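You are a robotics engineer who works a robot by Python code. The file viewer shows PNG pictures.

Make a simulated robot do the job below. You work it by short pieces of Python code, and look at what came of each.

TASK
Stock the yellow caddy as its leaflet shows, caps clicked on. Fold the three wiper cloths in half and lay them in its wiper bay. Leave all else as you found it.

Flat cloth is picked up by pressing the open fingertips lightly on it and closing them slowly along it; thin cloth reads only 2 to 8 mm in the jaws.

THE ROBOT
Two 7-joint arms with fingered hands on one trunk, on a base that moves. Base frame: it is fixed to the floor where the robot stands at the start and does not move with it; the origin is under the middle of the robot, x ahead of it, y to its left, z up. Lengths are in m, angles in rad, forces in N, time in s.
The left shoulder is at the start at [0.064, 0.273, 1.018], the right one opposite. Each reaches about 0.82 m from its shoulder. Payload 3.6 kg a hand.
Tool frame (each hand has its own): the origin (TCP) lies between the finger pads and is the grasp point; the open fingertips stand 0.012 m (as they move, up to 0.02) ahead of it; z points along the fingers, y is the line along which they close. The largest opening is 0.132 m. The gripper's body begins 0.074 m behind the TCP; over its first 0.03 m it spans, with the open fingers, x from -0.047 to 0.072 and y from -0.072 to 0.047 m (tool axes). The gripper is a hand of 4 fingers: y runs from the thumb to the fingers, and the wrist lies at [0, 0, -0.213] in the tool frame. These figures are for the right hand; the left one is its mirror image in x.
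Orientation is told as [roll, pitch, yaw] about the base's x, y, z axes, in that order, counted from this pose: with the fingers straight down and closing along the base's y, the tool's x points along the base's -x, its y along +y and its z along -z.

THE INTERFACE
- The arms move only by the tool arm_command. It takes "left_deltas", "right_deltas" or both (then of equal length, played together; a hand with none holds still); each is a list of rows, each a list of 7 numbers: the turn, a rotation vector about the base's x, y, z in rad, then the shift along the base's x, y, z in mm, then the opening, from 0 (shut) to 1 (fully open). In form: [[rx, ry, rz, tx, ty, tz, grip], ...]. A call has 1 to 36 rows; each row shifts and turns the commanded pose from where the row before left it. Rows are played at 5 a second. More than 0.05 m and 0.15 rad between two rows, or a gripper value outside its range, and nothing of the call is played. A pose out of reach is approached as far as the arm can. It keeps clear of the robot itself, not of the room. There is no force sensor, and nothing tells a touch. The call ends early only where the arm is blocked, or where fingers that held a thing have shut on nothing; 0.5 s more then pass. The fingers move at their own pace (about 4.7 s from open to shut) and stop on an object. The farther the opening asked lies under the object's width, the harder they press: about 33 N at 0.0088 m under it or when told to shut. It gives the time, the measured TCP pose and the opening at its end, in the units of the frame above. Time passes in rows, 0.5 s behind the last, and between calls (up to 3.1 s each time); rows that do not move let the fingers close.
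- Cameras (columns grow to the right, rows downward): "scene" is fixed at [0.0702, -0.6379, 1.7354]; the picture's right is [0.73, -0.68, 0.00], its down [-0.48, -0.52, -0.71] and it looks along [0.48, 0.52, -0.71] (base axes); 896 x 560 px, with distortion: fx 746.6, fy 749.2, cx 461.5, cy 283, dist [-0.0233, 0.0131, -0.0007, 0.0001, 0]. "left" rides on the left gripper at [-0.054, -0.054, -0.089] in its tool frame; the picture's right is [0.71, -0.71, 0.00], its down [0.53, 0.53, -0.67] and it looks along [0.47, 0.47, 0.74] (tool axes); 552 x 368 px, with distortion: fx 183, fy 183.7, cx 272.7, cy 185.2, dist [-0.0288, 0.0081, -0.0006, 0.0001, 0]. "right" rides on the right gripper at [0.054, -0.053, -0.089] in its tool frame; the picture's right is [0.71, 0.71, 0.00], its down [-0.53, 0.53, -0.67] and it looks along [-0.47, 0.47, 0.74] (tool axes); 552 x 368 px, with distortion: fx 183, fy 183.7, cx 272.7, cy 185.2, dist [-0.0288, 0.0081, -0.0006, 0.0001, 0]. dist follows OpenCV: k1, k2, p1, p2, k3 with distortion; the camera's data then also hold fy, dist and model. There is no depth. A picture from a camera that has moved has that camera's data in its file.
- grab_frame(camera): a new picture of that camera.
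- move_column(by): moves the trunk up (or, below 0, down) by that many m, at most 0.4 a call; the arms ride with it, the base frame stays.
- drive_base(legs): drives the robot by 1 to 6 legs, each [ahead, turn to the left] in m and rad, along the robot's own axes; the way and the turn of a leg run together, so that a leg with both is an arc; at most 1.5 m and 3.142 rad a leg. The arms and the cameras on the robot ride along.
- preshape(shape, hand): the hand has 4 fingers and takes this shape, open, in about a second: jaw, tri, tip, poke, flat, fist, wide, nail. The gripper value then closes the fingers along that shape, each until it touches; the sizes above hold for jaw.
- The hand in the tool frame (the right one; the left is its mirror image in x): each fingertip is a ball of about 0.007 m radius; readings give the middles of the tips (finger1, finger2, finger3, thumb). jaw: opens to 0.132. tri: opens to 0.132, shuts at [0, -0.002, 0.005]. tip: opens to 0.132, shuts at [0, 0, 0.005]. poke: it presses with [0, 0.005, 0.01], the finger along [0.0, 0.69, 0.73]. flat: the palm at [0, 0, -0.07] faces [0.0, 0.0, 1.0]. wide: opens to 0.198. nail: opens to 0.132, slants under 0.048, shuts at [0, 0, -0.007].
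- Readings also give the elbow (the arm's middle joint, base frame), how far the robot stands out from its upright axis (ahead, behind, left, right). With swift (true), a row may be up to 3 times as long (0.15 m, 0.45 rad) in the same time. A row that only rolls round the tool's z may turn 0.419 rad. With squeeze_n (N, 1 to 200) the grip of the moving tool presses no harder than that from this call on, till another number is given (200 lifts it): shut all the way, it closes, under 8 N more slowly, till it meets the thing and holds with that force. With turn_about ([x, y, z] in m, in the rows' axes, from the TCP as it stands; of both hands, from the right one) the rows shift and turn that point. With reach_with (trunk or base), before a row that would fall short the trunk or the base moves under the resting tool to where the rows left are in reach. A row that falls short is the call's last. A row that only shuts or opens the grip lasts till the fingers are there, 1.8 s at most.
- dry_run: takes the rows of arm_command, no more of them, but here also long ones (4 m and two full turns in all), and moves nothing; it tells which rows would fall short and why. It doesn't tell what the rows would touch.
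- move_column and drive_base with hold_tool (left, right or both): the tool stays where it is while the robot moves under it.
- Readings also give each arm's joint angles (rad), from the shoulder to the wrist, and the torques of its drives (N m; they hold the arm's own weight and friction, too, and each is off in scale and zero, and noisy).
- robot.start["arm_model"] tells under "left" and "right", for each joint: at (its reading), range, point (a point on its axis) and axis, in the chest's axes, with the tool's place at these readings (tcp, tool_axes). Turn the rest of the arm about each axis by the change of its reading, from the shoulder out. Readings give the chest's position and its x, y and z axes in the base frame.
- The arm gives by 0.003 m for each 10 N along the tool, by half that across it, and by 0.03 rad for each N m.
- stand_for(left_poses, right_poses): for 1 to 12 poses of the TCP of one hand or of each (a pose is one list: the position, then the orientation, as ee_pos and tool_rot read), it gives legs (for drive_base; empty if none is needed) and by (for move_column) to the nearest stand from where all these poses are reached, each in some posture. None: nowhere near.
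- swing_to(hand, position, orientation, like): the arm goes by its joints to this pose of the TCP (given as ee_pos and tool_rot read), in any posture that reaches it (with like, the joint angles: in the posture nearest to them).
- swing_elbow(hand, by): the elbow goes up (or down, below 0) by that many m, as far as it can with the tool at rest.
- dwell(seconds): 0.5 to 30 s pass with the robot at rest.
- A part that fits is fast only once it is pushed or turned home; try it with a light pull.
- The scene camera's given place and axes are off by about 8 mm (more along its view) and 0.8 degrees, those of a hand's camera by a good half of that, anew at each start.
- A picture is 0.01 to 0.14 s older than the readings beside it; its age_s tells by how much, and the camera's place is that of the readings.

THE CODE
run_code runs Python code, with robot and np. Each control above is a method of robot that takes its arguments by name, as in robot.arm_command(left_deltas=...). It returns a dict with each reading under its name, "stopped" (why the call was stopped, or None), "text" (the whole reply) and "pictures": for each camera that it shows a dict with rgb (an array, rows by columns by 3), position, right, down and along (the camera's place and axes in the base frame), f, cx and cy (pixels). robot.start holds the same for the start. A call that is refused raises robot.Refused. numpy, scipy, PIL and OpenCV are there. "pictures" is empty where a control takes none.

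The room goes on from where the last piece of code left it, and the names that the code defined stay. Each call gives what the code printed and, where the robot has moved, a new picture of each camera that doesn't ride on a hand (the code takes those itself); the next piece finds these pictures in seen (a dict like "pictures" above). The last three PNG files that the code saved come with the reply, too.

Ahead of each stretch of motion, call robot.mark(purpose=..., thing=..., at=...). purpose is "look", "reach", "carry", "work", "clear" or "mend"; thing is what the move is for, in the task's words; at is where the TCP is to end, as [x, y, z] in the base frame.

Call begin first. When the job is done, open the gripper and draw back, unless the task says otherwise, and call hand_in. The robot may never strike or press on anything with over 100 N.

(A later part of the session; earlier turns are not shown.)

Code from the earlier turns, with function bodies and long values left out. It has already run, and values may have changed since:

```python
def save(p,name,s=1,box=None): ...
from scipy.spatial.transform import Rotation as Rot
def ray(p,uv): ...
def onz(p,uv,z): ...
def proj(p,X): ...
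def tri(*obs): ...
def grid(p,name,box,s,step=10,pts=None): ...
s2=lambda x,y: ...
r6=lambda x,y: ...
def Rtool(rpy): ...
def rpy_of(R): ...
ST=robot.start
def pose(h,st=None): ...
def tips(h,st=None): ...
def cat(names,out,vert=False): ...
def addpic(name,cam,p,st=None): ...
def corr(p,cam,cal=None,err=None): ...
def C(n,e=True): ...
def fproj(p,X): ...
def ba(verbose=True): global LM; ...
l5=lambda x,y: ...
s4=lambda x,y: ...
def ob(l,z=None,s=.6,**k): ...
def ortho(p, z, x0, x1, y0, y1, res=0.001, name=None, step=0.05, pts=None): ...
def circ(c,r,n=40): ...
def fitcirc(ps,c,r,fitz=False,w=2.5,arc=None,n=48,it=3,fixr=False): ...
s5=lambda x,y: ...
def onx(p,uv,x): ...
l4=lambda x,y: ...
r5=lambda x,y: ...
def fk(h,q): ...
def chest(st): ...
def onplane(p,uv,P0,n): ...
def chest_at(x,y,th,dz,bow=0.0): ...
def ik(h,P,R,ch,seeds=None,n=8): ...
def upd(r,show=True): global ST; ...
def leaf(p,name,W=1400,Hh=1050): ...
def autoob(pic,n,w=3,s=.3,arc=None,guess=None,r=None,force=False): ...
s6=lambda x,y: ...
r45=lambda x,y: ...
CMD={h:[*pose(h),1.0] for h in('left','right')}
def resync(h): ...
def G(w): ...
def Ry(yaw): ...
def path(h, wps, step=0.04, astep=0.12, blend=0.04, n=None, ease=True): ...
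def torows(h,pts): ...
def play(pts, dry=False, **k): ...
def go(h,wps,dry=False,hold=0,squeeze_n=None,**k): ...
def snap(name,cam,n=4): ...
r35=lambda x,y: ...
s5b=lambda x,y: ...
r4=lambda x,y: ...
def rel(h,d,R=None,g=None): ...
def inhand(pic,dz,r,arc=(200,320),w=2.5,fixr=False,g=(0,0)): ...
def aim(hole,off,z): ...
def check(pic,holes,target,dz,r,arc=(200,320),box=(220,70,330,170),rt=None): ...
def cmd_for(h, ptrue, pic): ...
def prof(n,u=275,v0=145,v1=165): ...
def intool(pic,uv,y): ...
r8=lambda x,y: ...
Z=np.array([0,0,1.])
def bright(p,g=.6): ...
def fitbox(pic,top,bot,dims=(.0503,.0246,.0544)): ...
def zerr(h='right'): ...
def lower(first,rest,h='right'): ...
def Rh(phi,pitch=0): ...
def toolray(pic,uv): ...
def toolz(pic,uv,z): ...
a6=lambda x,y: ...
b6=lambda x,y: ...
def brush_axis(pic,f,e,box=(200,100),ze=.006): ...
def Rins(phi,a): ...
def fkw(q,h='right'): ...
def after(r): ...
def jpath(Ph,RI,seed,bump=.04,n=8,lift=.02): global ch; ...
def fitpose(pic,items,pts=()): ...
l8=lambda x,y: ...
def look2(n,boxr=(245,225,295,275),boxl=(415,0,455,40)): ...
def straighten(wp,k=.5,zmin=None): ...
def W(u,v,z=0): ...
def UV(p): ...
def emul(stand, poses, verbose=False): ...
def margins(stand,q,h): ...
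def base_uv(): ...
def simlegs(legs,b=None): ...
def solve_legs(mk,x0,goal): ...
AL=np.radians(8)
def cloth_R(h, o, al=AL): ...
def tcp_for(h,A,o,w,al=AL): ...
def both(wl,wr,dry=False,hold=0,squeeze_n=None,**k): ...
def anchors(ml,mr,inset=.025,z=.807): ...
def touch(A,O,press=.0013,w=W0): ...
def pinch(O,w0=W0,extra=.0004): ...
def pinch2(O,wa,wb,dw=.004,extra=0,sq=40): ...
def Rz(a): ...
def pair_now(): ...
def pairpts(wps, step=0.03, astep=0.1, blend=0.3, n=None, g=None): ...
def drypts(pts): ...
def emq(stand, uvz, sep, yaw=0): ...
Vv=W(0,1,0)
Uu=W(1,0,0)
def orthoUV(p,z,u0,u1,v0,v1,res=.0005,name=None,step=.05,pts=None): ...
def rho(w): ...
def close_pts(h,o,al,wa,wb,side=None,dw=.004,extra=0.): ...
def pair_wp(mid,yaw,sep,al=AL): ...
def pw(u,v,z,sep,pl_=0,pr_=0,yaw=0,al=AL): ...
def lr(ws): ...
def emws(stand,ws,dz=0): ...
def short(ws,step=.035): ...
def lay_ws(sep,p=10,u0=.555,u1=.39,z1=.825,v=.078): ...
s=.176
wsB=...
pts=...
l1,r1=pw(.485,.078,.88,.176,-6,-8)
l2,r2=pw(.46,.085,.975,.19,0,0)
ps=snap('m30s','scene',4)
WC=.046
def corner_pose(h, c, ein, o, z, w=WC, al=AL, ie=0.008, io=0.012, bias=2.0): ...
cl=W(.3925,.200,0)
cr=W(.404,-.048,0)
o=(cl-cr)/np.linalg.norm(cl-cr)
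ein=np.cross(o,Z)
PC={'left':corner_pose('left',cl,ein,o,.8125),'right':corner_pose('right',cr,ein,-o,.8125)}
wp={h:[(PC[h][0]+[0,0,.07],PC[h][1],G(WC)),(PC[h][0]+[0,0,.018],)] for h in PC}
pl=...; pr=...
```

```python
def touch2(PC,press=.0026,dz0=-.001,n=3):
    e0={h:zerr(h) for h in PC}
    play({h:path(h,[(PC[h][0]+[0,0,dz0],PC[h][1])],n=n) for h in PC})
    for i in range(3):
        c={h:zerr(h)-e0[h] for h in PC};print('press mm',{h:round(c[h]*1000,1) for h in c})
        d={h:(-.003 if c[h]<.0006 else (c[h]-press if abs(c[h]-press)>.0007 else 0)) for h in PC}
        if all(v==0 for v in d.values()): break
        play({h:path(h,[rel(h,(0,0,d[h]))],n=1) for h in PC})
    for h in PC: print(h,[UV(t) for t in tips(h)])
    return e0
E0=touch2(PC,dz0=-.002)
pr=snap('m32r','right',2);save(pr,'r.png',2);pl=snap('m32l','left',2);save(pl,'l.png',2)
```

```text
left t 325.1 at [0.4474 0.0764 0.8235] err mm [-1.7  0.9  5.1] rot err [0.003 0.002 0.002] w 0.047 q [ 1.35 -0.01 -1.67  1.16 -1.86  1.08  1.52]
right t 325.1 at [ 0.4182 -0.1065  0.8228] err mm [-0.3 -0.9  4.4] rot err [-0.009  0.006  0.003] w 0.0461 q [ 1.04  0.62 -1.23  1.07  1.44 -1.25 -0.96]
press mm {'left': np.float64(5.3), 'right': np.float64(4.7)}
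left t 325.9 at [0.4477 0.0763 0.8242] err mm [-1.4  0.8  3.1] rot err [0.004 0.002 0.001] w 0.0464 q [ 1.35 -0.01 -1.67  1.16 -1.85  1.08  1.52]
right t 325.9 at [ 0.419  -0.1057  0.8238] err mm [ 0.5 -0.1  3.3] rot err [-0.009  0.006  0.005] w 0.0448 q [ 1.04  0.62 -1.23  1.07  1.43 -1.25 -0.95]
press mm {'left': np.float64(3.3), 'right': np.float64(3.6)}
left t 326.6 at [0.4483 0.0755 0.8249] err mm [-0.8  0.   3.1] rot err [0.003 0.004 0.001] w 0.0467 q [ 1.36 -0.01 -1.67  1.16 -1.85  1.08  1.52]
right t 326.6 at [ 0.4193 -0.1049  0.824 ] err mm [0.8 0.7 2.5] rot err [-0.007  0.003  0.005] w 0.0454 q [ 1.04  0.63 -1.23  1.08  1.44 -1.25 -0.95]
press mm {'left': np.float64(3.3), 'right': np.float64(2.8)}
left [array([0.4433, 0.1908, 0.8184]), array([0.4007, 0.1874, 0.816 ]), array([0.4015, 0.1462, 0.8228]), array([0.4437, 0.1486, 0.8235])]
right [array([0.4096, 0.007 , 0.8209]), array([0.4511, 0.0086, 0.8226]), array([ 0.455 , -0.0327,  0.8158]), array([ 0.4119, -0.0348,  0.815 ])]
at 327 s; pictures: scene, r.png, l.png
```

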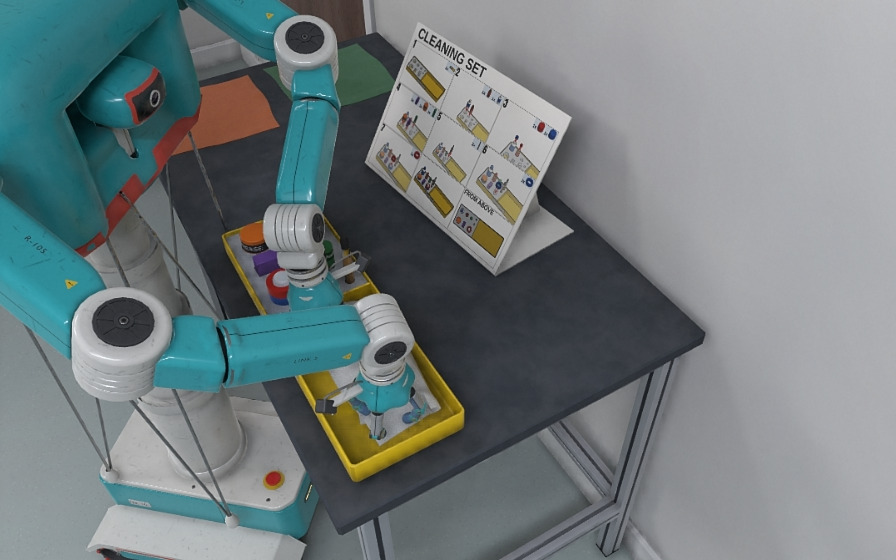

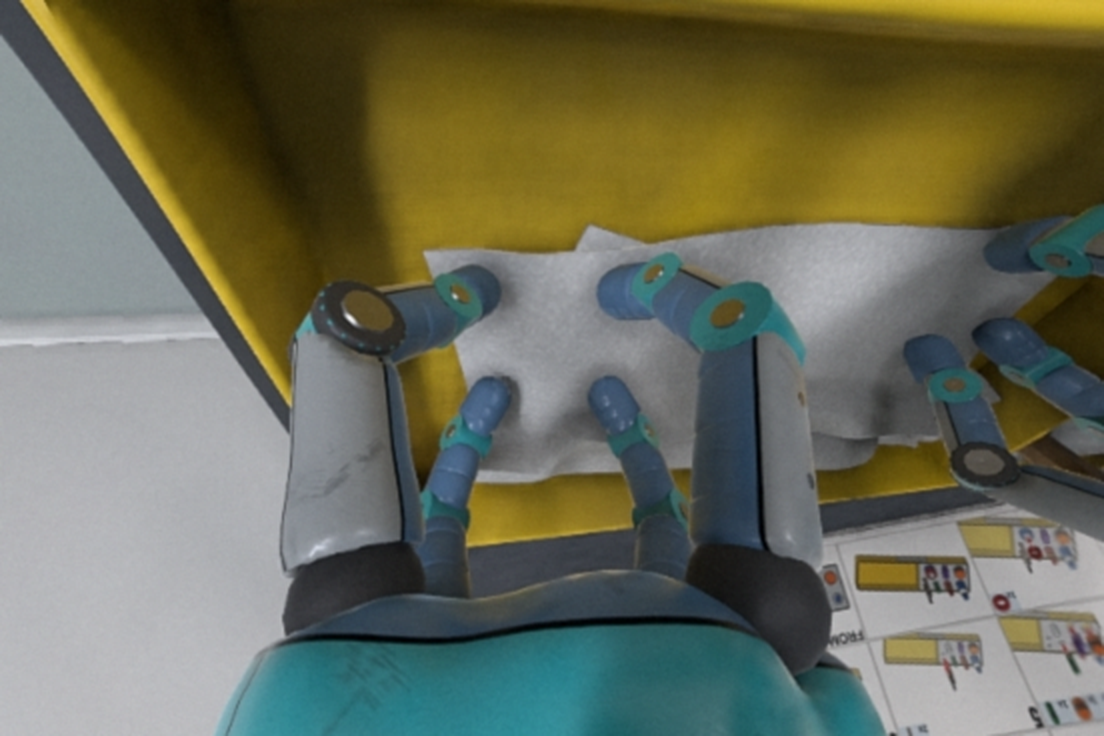

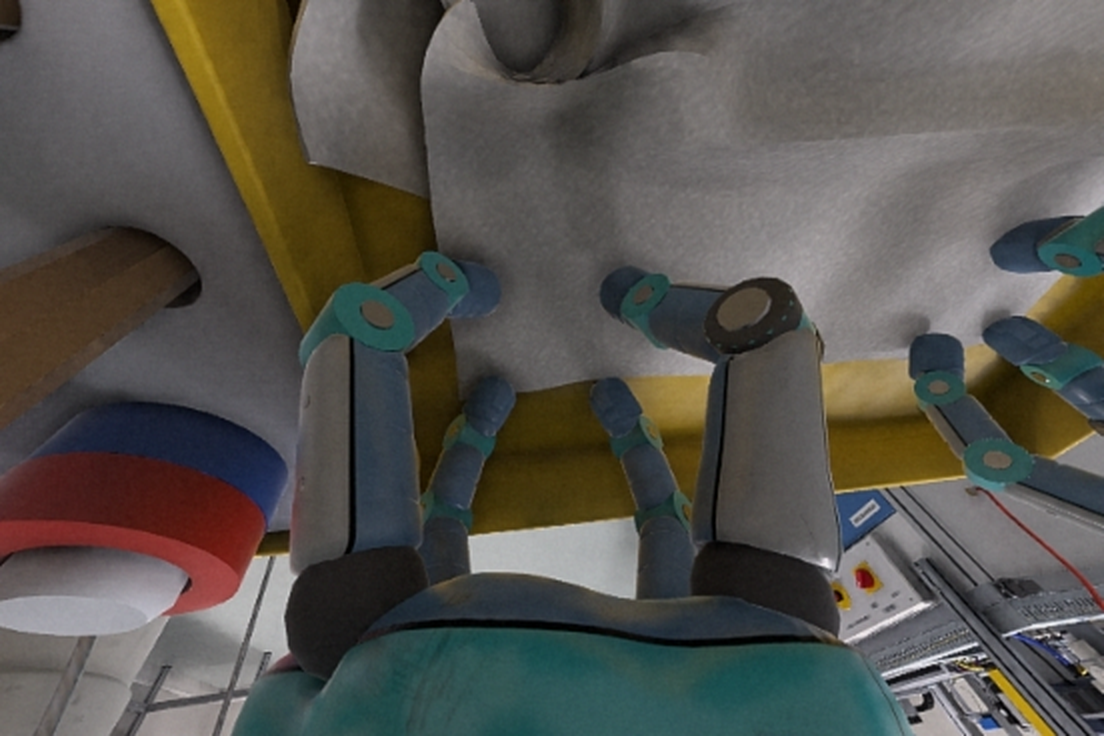

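```python
def close2(h,ot,wa,side,lev=0.,ein=None,dw=.004,extra=.002,wb=0):
    p0,R0=CMD[h][:2];off=lambda w:ot*rho(w)*.7071+np.array([0,0,.005])
    Ac=p0+R0@off(wa);R1=R0 if not lev else Rot.from_rotvec(np.cross(Z,ein)*lev).as_matrix()@R0
    dl=abs(lev)*rho(wa)*.7071*.7
    ws=[wa]*(1 if lev else 0)+list(np.arange(wa-dw,max(wb,.008)-1e-6,-dw))+([0,0] if wb==0 else [])
    return [(Ac+side*(rho(wa)-rho(w))*.7071-[0,0,dl+extra*np.clip((.036-w)/.014,0,1)]-R1@off(w),R1,G(w)) for w in ws]
robot.mark(purpose='mend',thing='white wiper cloth',at=W(.445,-.028,.82).tolist())
pts={'left':close2('left',PC['left'][2],WC,ein,np.radians(3),ein),'right':close2('right',PC['right'][2],WC,ein,np.radians(.7),ein)}
play(pts,squeeze_n=20)
for h in PC: print(h,ST[h+'_fingertips'],[UV(t) for t in tips(h)])
pr=snap('m33r','right',2);save(pr,'r.png',2);pl=snap('m33l','left',2);save(pl,'l.png',2)
```

```text
left t 329.5 at [0.463  0.0859 0.821 ] err mm [-2.4 -0.7  3.9] rot err [-0.005 -0.001  0.002] w 0.0182 q [ 1.33  0.07 -1.67  1.23 -1.86  1.04  1.51]
right t 329.5 at [ 0.4308 -0.1215  0.8239] err mm [ 0.8 -0.1  6.5] rot err [-0.005 -0.006 -0.003] w 0.0 q [ 1.07  0.55 -1.22  0.91  1.46 -1.27 -1.04]
left [[-0.0086, 0.0002, 0.0009], [-0.0005, 0.0079, 0.0011], [0.0051, -0.0002, 0.0002], [0.0001, -0.0065, -0.0003]] [array([0.4398, 0.1885, 0.8191]), array([0.4287, 0.1876, 0.8191]), array([0.431 , 0.1783, 0.8214]), array([0.439 , 0.1778, 0.8219])]
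right [[0.0065, -0.0004, 0.0083], [0.001, 0.0087, 0.0086], [-0.0042, -0.0004, 0.0078], [0.0001, -0.0077, 0.0073]] [array([ 0.4419, -0.0221,  0.8161]), array([ 0.4521, -0.0191,  0.8165]), array([ 0.4498, -0.0294,  0.8158]), array([ 0.4417, -0.0319,  0.8158])]
at 330 s; pictures: scene, r.png, l.png
```

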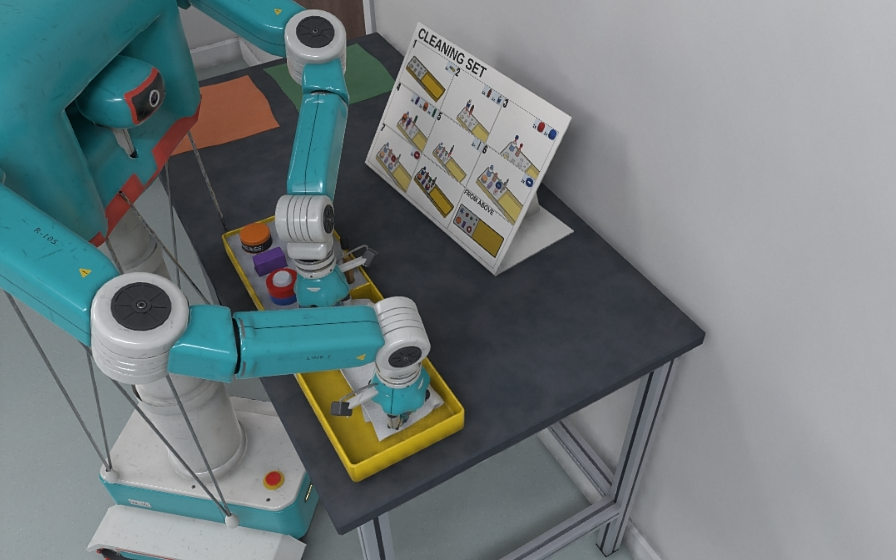

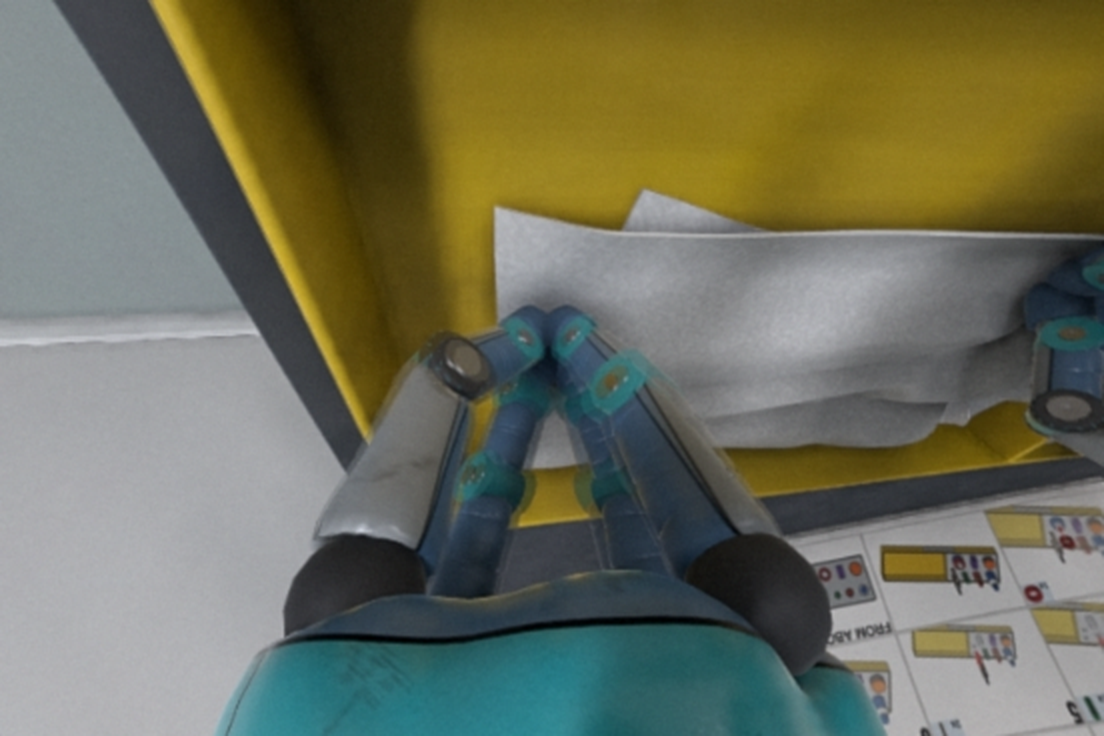

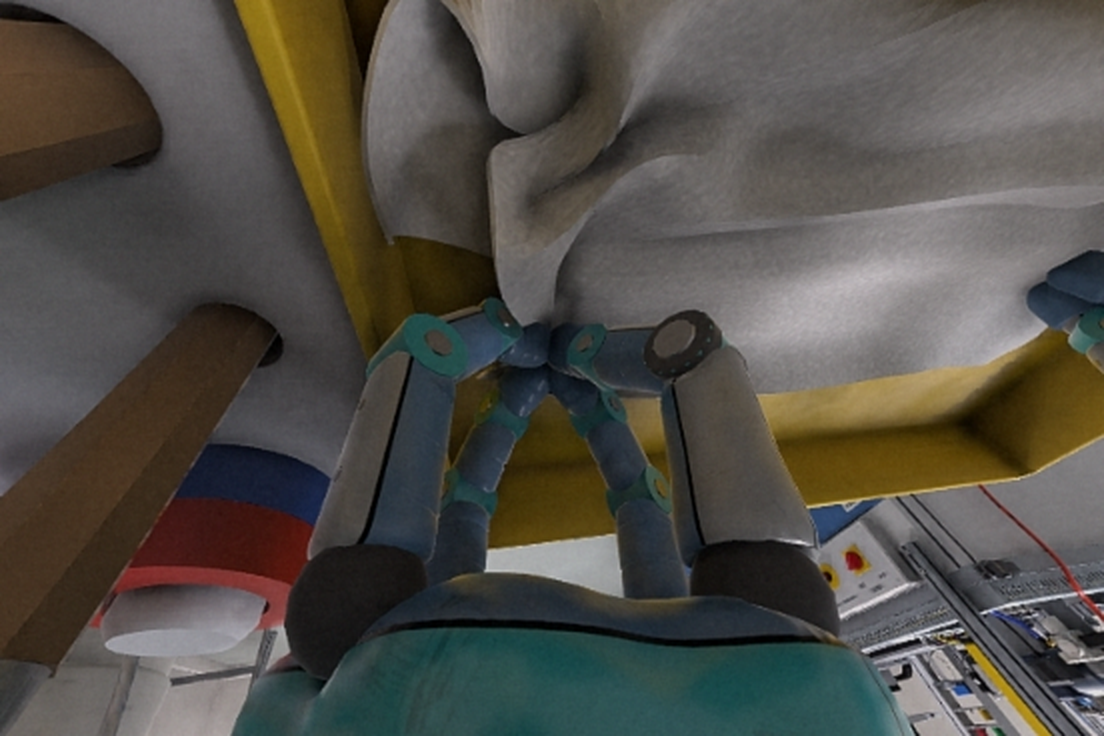

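```python
p=C('m33r')
for px in[(495,207),(497,300),(625,230),(645,189),(625,228)]: print(UV(onz(p,(px[0]/2,px[1]/2),.809)))
orthoUV(p,.809,.36,.52,-.08,.08,.00025,'r.png',step=.02)
```

```text
[ 0.4047 -0.042   0.809 ]
[ 0.4333 -0.0427  0.809 ]
[ 0.4113 -0.005   0.809 ]
[ 0.4001 -0.0016  0.809 ]
[ 0.4107 -0.0051  0.809 ]
at 330 s; pictures: r.png
```

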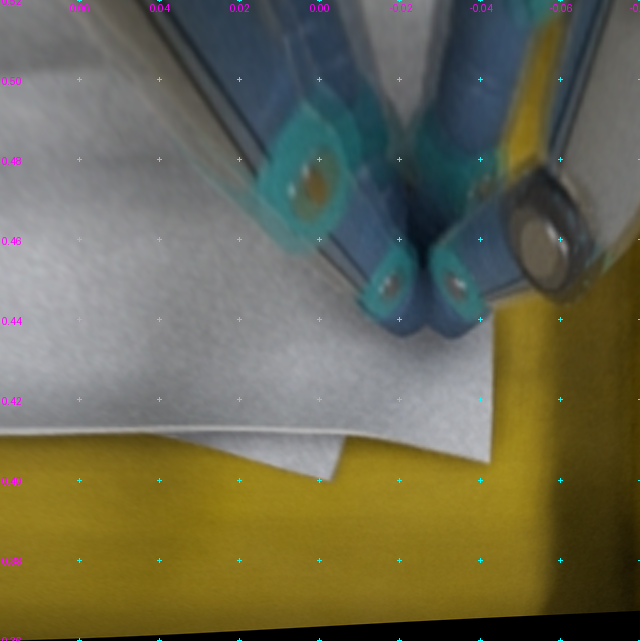

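```python
h='right'
PR=corner_pose(h,W(.409,-.0425,0),Uu,-Vv,.8165,w=WC,al=np.radians(11),ie=-.006,io=.0245,bias=.5)
T,R,ot=PR;print(UV(T))
robot.mark(purpose='mend',thing='white wiper cloth',at=T.tolist())
p0,R0=CMD[h][:2];p1=np.r_[p0[:2],.834]
pts=[(p1,R0,G(.005))]
rv=Rot.from_matrix(R@R0.T).as_rotvec()
pts+=[(p1*(1-f)+f*(T+[0,0,.008]),Rot.from_rotvec(rv*f).as_matrix()@R0,G(.005+f*(WC-.005))) for f in np.linspace(0,1,9)[1:]]
pts+=[(T+[0,0,.002],R,G(WC)),(T-[0,0,.003],R,G(WC))]
play({h:pts});print([UV(t) for t in tips(h)],ST['left_gripper_width'])
pr=snap('m34r','right',2);save(pr,'r.png',2)
```

```text
[0.4241 0.0019 0.8255]
right t 332.7 at [ 0.4148 -0.0874  0.8248] err mm [-0.1  0.8  2.3] rot err [-0.003  0.003 -0.   ] w 0.0451 q [ 1.03  0.64 -1.23  1.12  1.48 -1.28 -0.89]
[array([0.4036, 0.0238, 0.8241]), array([0.4455, 0.0255, 0.8231]), array([ 0.4447, -0.0162,  0.8162]), array([ 0.4039, -0.017 ,  0.8158])] 0.0173
at 333 s; pictures: scene, r.png
```

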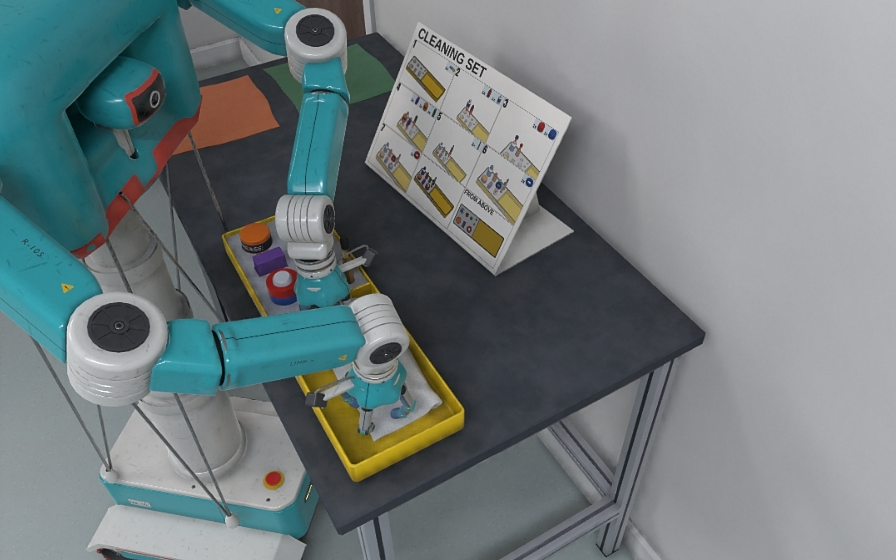

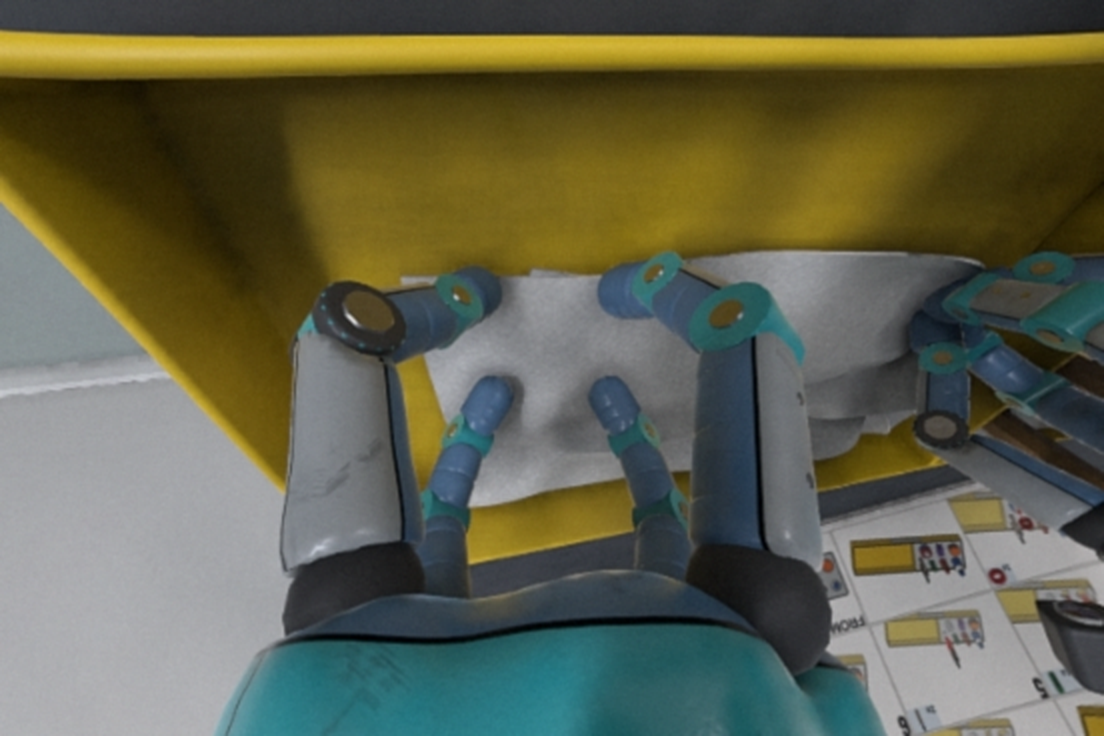

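```python
p=C('m34r')
for px in[(400,276),(432,385),(530,269),(530,276),(600,275)]: print(UV(onz(p,(px[0]/2,px[1]/2),.809)))
orthoUV(p,.809,.36,.52,-.08,.08,.00025,'r.png',step=.02,pts=tips('right'))
```

```text
[ 0.3983 -0.0381  0.809 ]
[ 0.4422 -0.0381  0.809 ]
[ 0.3999 -0.0004  0.809 ]
[ 0.4022 -0.0004  0.809 ]
[0.4042 0.0221 0.809 ]
at 333 s; pictures: r.png
```

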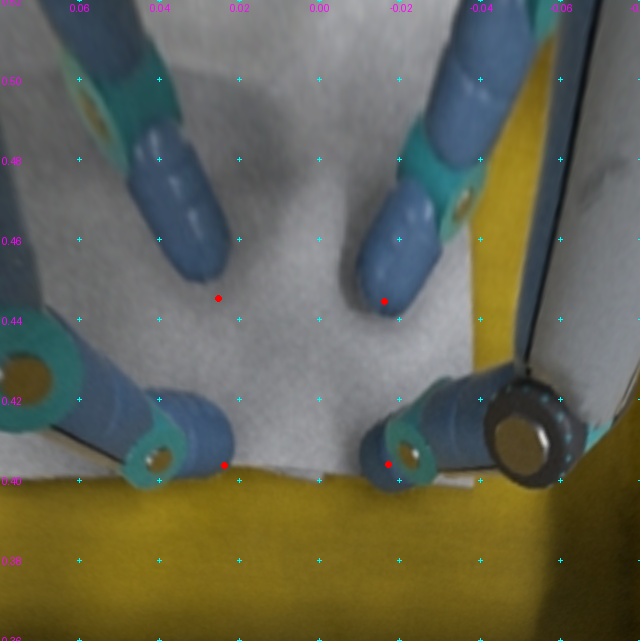

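```python
h='right';p0,R0=CMD[h][:2];d=-Uu*.0105+Vv*.003
play({h:[(p0+[0,0,.007],R0,G(WC)),(p0+d+[0,0,.007],R0,G(WC)),(p0+d+[0,0,.002],R0,G(WC)),(p0+d-[0,0,.0005],R0,G(WC))]})
print([UV(t) for t in tips(h)])
pr=snap('m35r','right',2);orthoUV(pr,.809,.36,.52,-.08,.08,.00025,'r.png',step=.02,pts=tips('right'))
```

```text
right t 333.8 at [ 0.4054 -0.0826  0.8246] err mm [0.2 0.4 2.6] rot err [-0.005  0.001 -0.   ] w 0.0451 q [ 1.01  0.68 -1.23  1.19  1.47 -1.27 -0.86]
[array([0.3934, 0.0265, 0.8239]), array([0.4353, 0.0282, 0.8229]), array([ 0.4339, -0.0134,  0.8161]), array([ 0.3921, -0.0141,  0.815 ])]
at 334 s; pictures: scene, r.png
```

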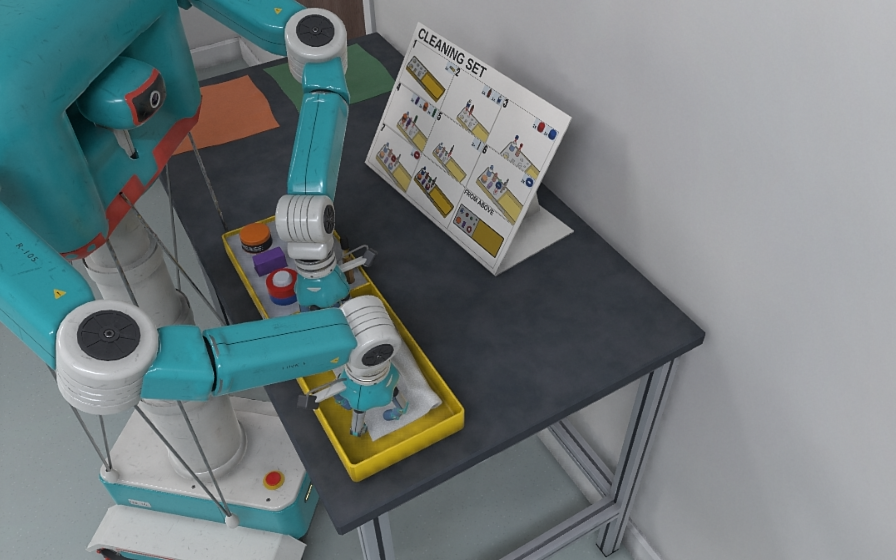

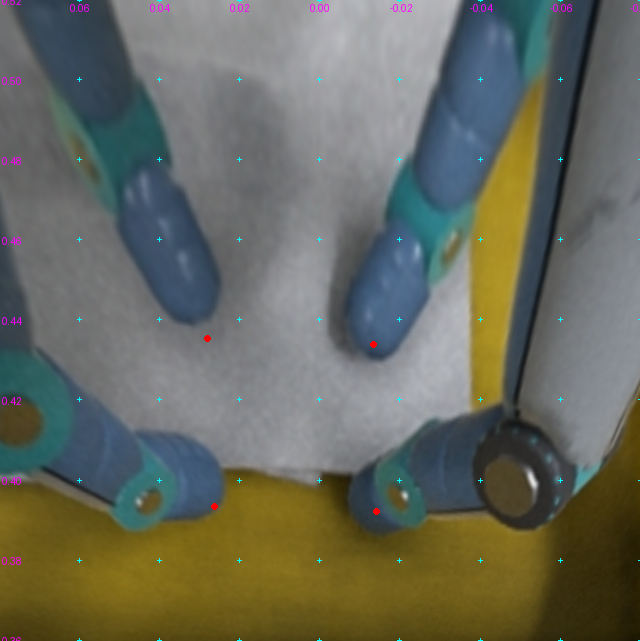

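```python
play({h:close2(h,ot,WC,Uu,wb=.026,extra=.001)},squeeze_n=20)
print(ST['right_fingertips'],[UV(t) for t in tips(h)])
pr=snap('m36r','right',2);save(pr,'r.png',4,(180,70,420,260))
```

```text
right t 335.3 at [ 0.4107 -0.0897  0.8204] err mm [0.  1.6 0.5] rot err [ 0.001  0.002 -0.001] w 0.0224 q [ 1.02  0.64 -1.22  1.11  1.48 -1.28 -0.9 ]
[[0.0124, 0.0002, 0.0037], [-0.0006, 0.0123, 0.0033], [-0.0118, -0.0004, 0.0029], [-0.0003, -0.0147, 0.0029]] [array([0.4118, 0.0089, 0.8184]), array([0.4295, 0.0082, 0.8188]), array([ 0.4285, -0.0084,  0.816 ]), array([ 0.4102, -0.0104,  0.8155])]
at 335 s; pictures: scene, r.png
```

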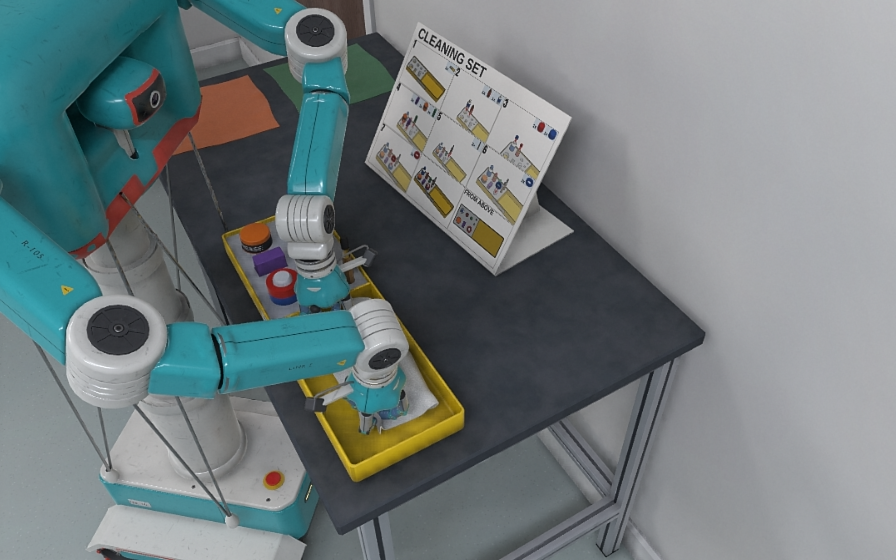

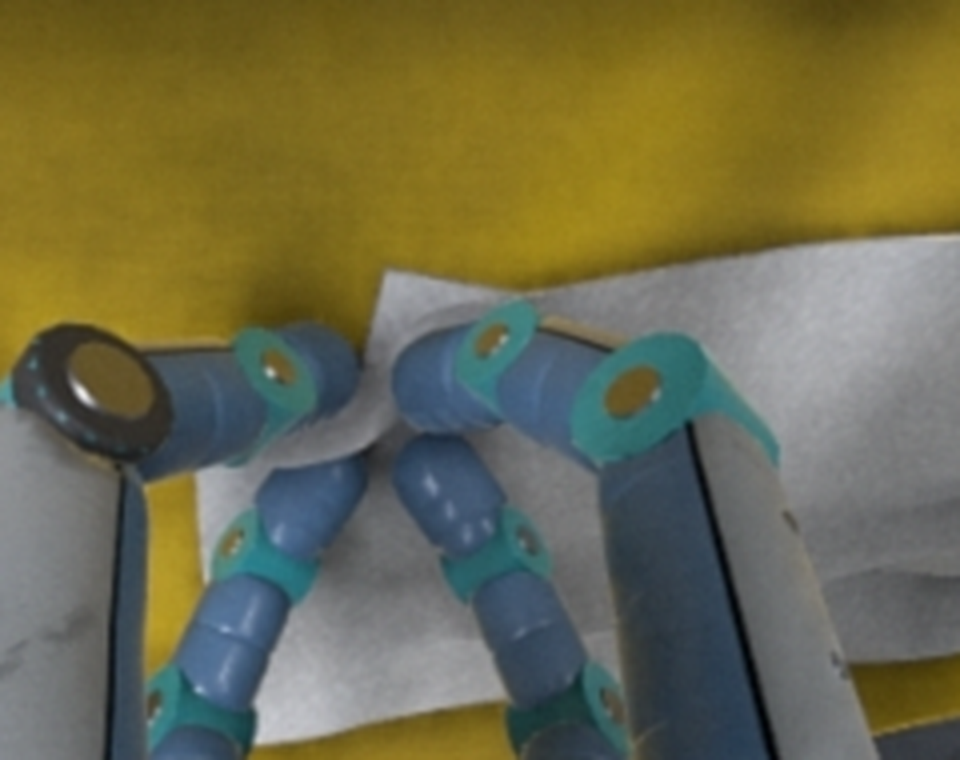

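```python
p0,R0=CMD[h][:2]
play({h:[(p0+(Uu*.002-Vv*.003)*f,R0,G(w)) for f,w in[(.3,.02),(.6,.014),(1,.008),(1,0),(1,0)]]},squeeze_n=20)
print(ST['right_fingertips'],[UV(t) for t in tips(h)],UV(CMD['left'][0]))
pr=snap('m37r','right',2);save(pr,'r.png',4,(180,70,420,260))
```

```text
right t 337.2 at [ 0.4117 -0.0929  0.8203] err mm [-0.3  1.7  0.4] rot err [ 0.002  0.004 -0.001] w 0.0141 q [ 1.02  0.63 -1.22  1.09  1.48 -1.28 -0.92]
[[0.0068, 0.0002, 0.0016], [0.0, 0.0064, 0.0012], [-0.0074, -0.0006, 0.0017], [0.0005, -0.011, 0.0045]] [array([0.4174, 0.0017, 0.8197]), array([0.4266, 0.0012, 0.82  ]), array([ 0.4269, -0.0087,  0.8176]), array([ 0.4139, -0.0099,  0.8144])] [0.4364 0.1834 0.8171]
at 337 s; pictures: scene, r.png
```

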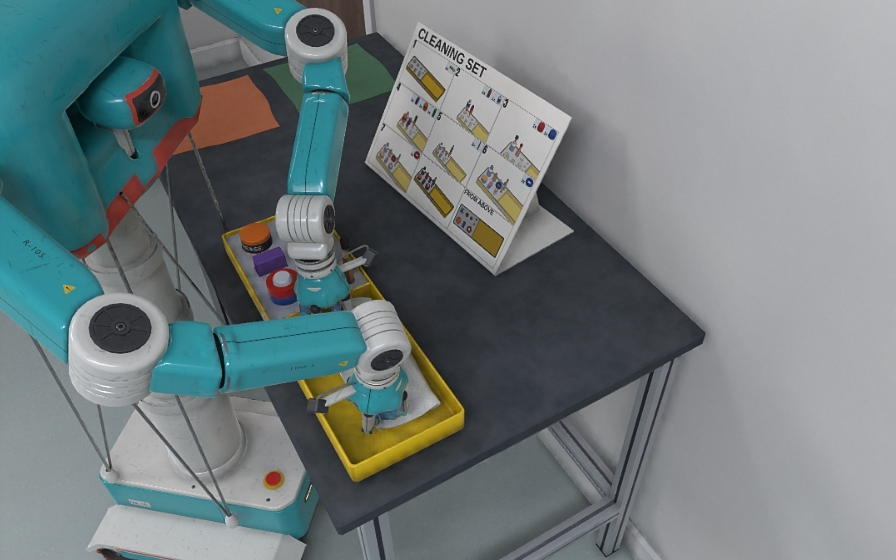

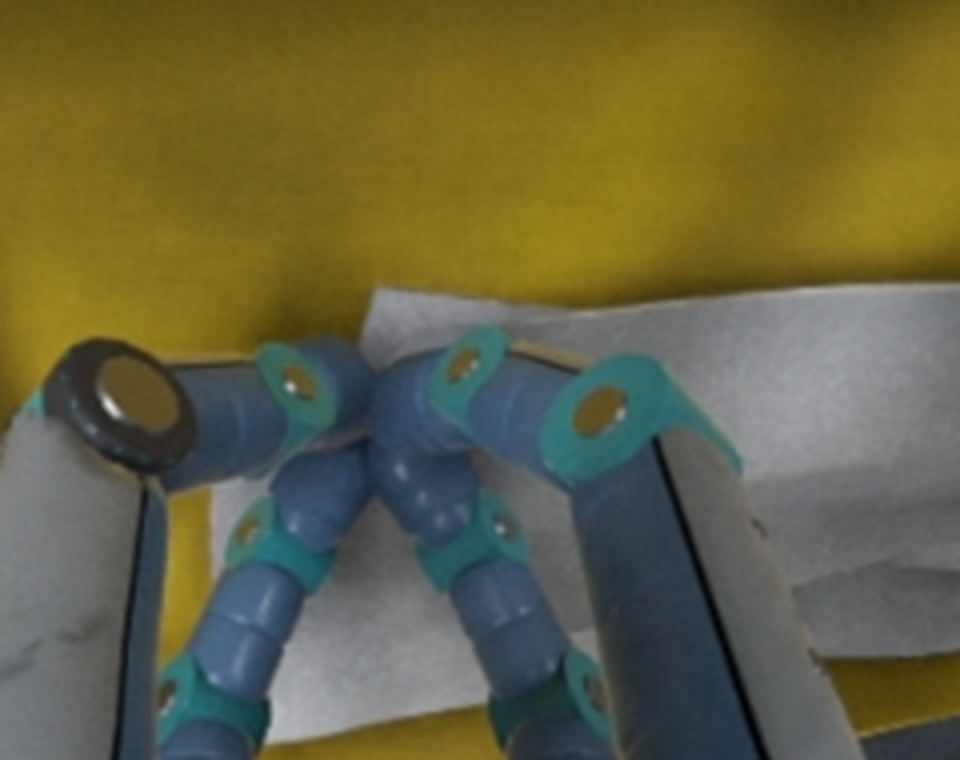

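```python
s=.188
ws=[pw(.432,.089,.85,s,0,0),pw(.445,.088,.92,s,3,0)]
robot.mark(purpose='mend',thing='white wiper cloth',at=ws[-1][1][0].tolist())
both(*lr(ws),step=.016,blend=.015)
print(ST['left_fingertips'],ST['right_fingertips'])
pl=snap('m38l','left',2);pr=snap('m38r','right',2);save(pr,'r.png',2);save(pl,'l.png',2)
ps=snap('m38s','scene',2);save(ps,'s.png',3,(220,170,540,490))
```

```text
left t 339.2 at [0.4732 0.083  0.9195] err mm [-0.3 -0.4 -0.5] rot err [ 0.004 -0.002  0.001] w 0.0154 q [ 1.48  0.21 -1.55  1.43 -1.7   1.15  1.46]
right t 339.2 at [ 0.4341 -0.0999  0.9202] err mm [0.5 0.4 0.2] rot err [ 0.001 -0.003 -0.001] w 0.0122 q [ 1.17  0.7  -1.19  1.23  1.51 -1.43 -0.78]
[[-0.0081, -0.0004, 0.0025], [-0.0002, 0.0087, 0.0011], [0.0046, 0.0, 0.001], [0.0001, -0.0065, -0.0003]] [[0.0068, 0.0002, 0.0016], [0.0, 0.0043, 0.0013], [-0.0081, -0.0005, 0.0026], [0.0005, -0.011, 0.0045]]
at 340 s; pictures: scene, r.png, l.png, s.png
```

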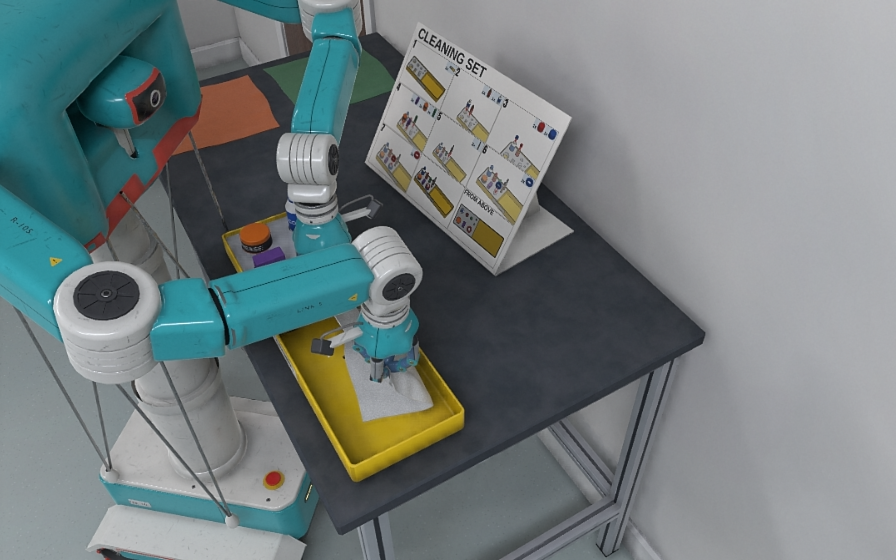

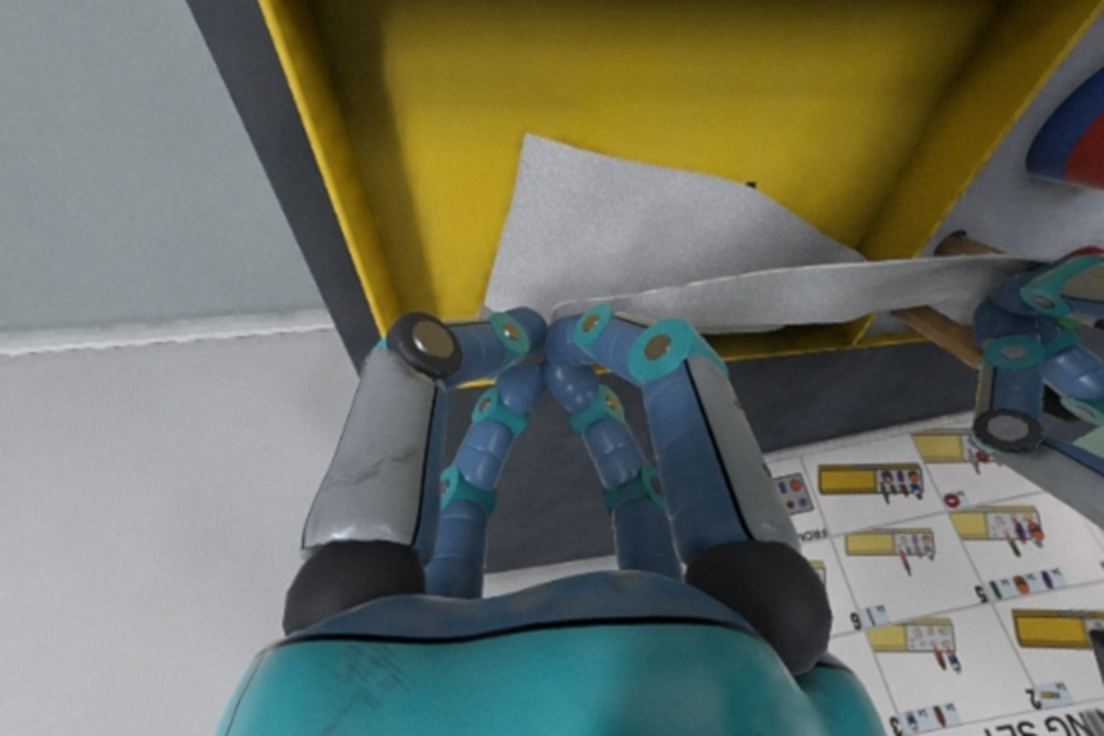

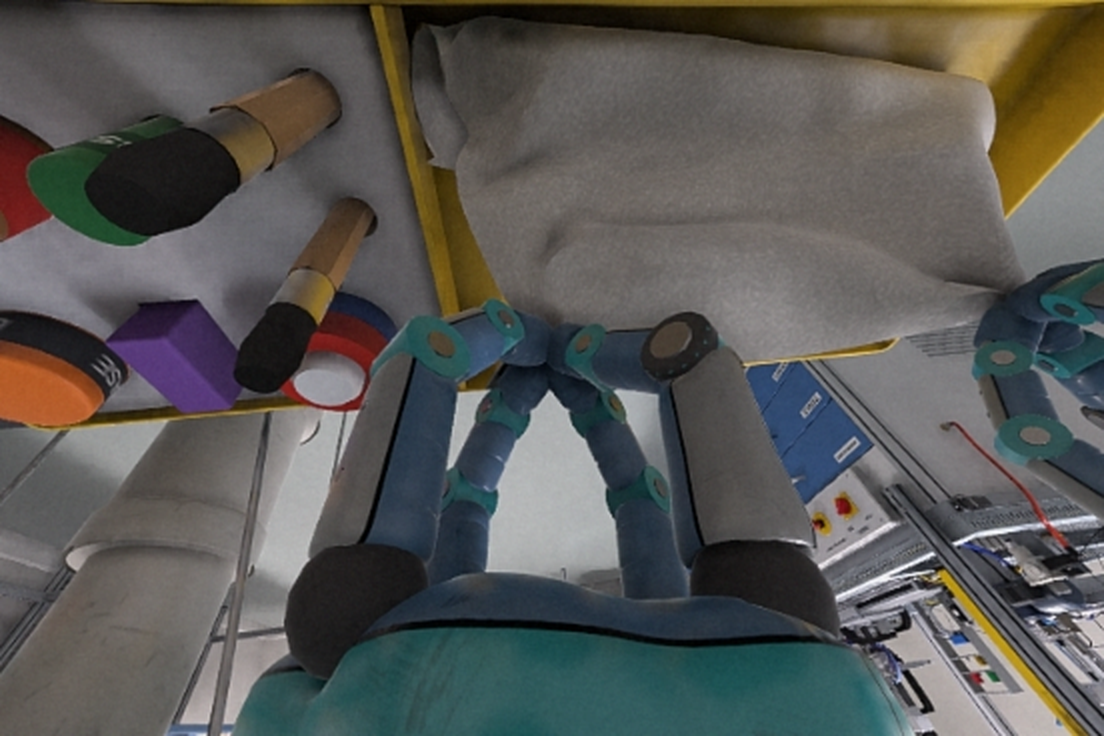

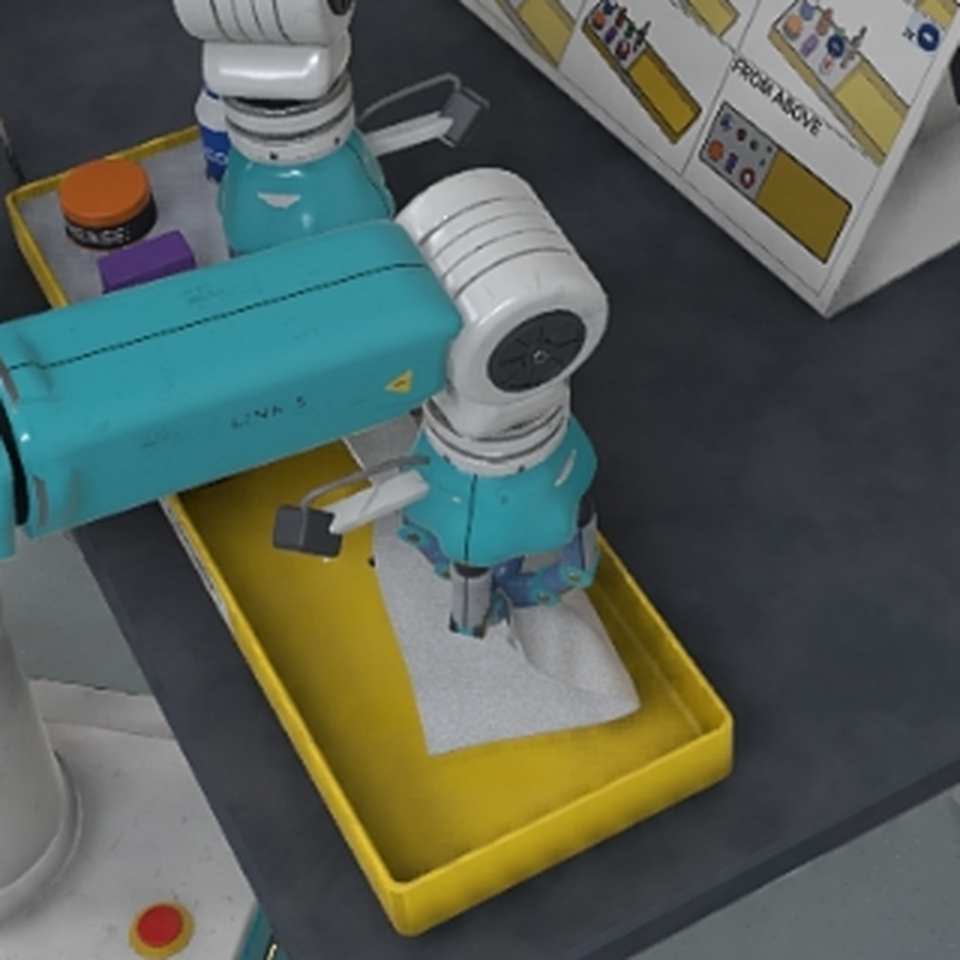

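```python
ws=[pw(.445,.085,1.06,s,6,0),pw(.378,.083,1.072,s,12,0)]
wl_=[pw(.382,.083,1.045,s,12,0),pw(.42,.083,1.018,s,8,0),pw(.525,.083,.915,s,0,-10),pw(.47,.083,.90,s,2,-4),pw(.40,.083,.83,s,8,0)]
res=short(ws+wl_,.03);print(res)
if res[1][0].startswith('every'):
    both(*lr(ws),step=.018,blend=.02)
    print(ST['left_fingertips'],ST['right_fingertips'])
    pl=snap('m39l','left',1);pr=snap('m39r','right',1);save(pr,'r.png',2);save(pl,'l.png',2)
    ps=snap('m39s','scene',1);save(ps,'s.png',3,(200,170,520,490))
```

```text
(19, ['every row is in reach'])
left t 342.7 at [0.406  0.0918 1.071 ] err mm [-0.9 -1.  -1. ] rot err [0.004 0.003 0.001] w 0.0154 q [ 1.68  0.24 -1.3   1.51 -1.43  1.3   1.53]
right t 342.7 at [ 0.3674 -0.0903  1.0713] err mm [ 0.3  0.7 -0.7] rot err [-0.    -0.005 -0.   ] w 0.0122 q [ 1.29  1.03 -1.06  1.6   1.7  -1.65 -0.66]
[[-0.0081, -0.0004, 0.0025], [0.0003, 0.0081, 0.0022], [0.0046, 0.0, 0.001], [0.0001, -0.006, 0.0002]] [[0.0068, 0.0002, 0.0016], [0.0, 0.0043, 0.0013], [-0.0081, -0.0005, 0.0026], [0.0005, -0.011, 0.0045]]
at 344 s; pictures: scene, r.png, l.png, s.png
```

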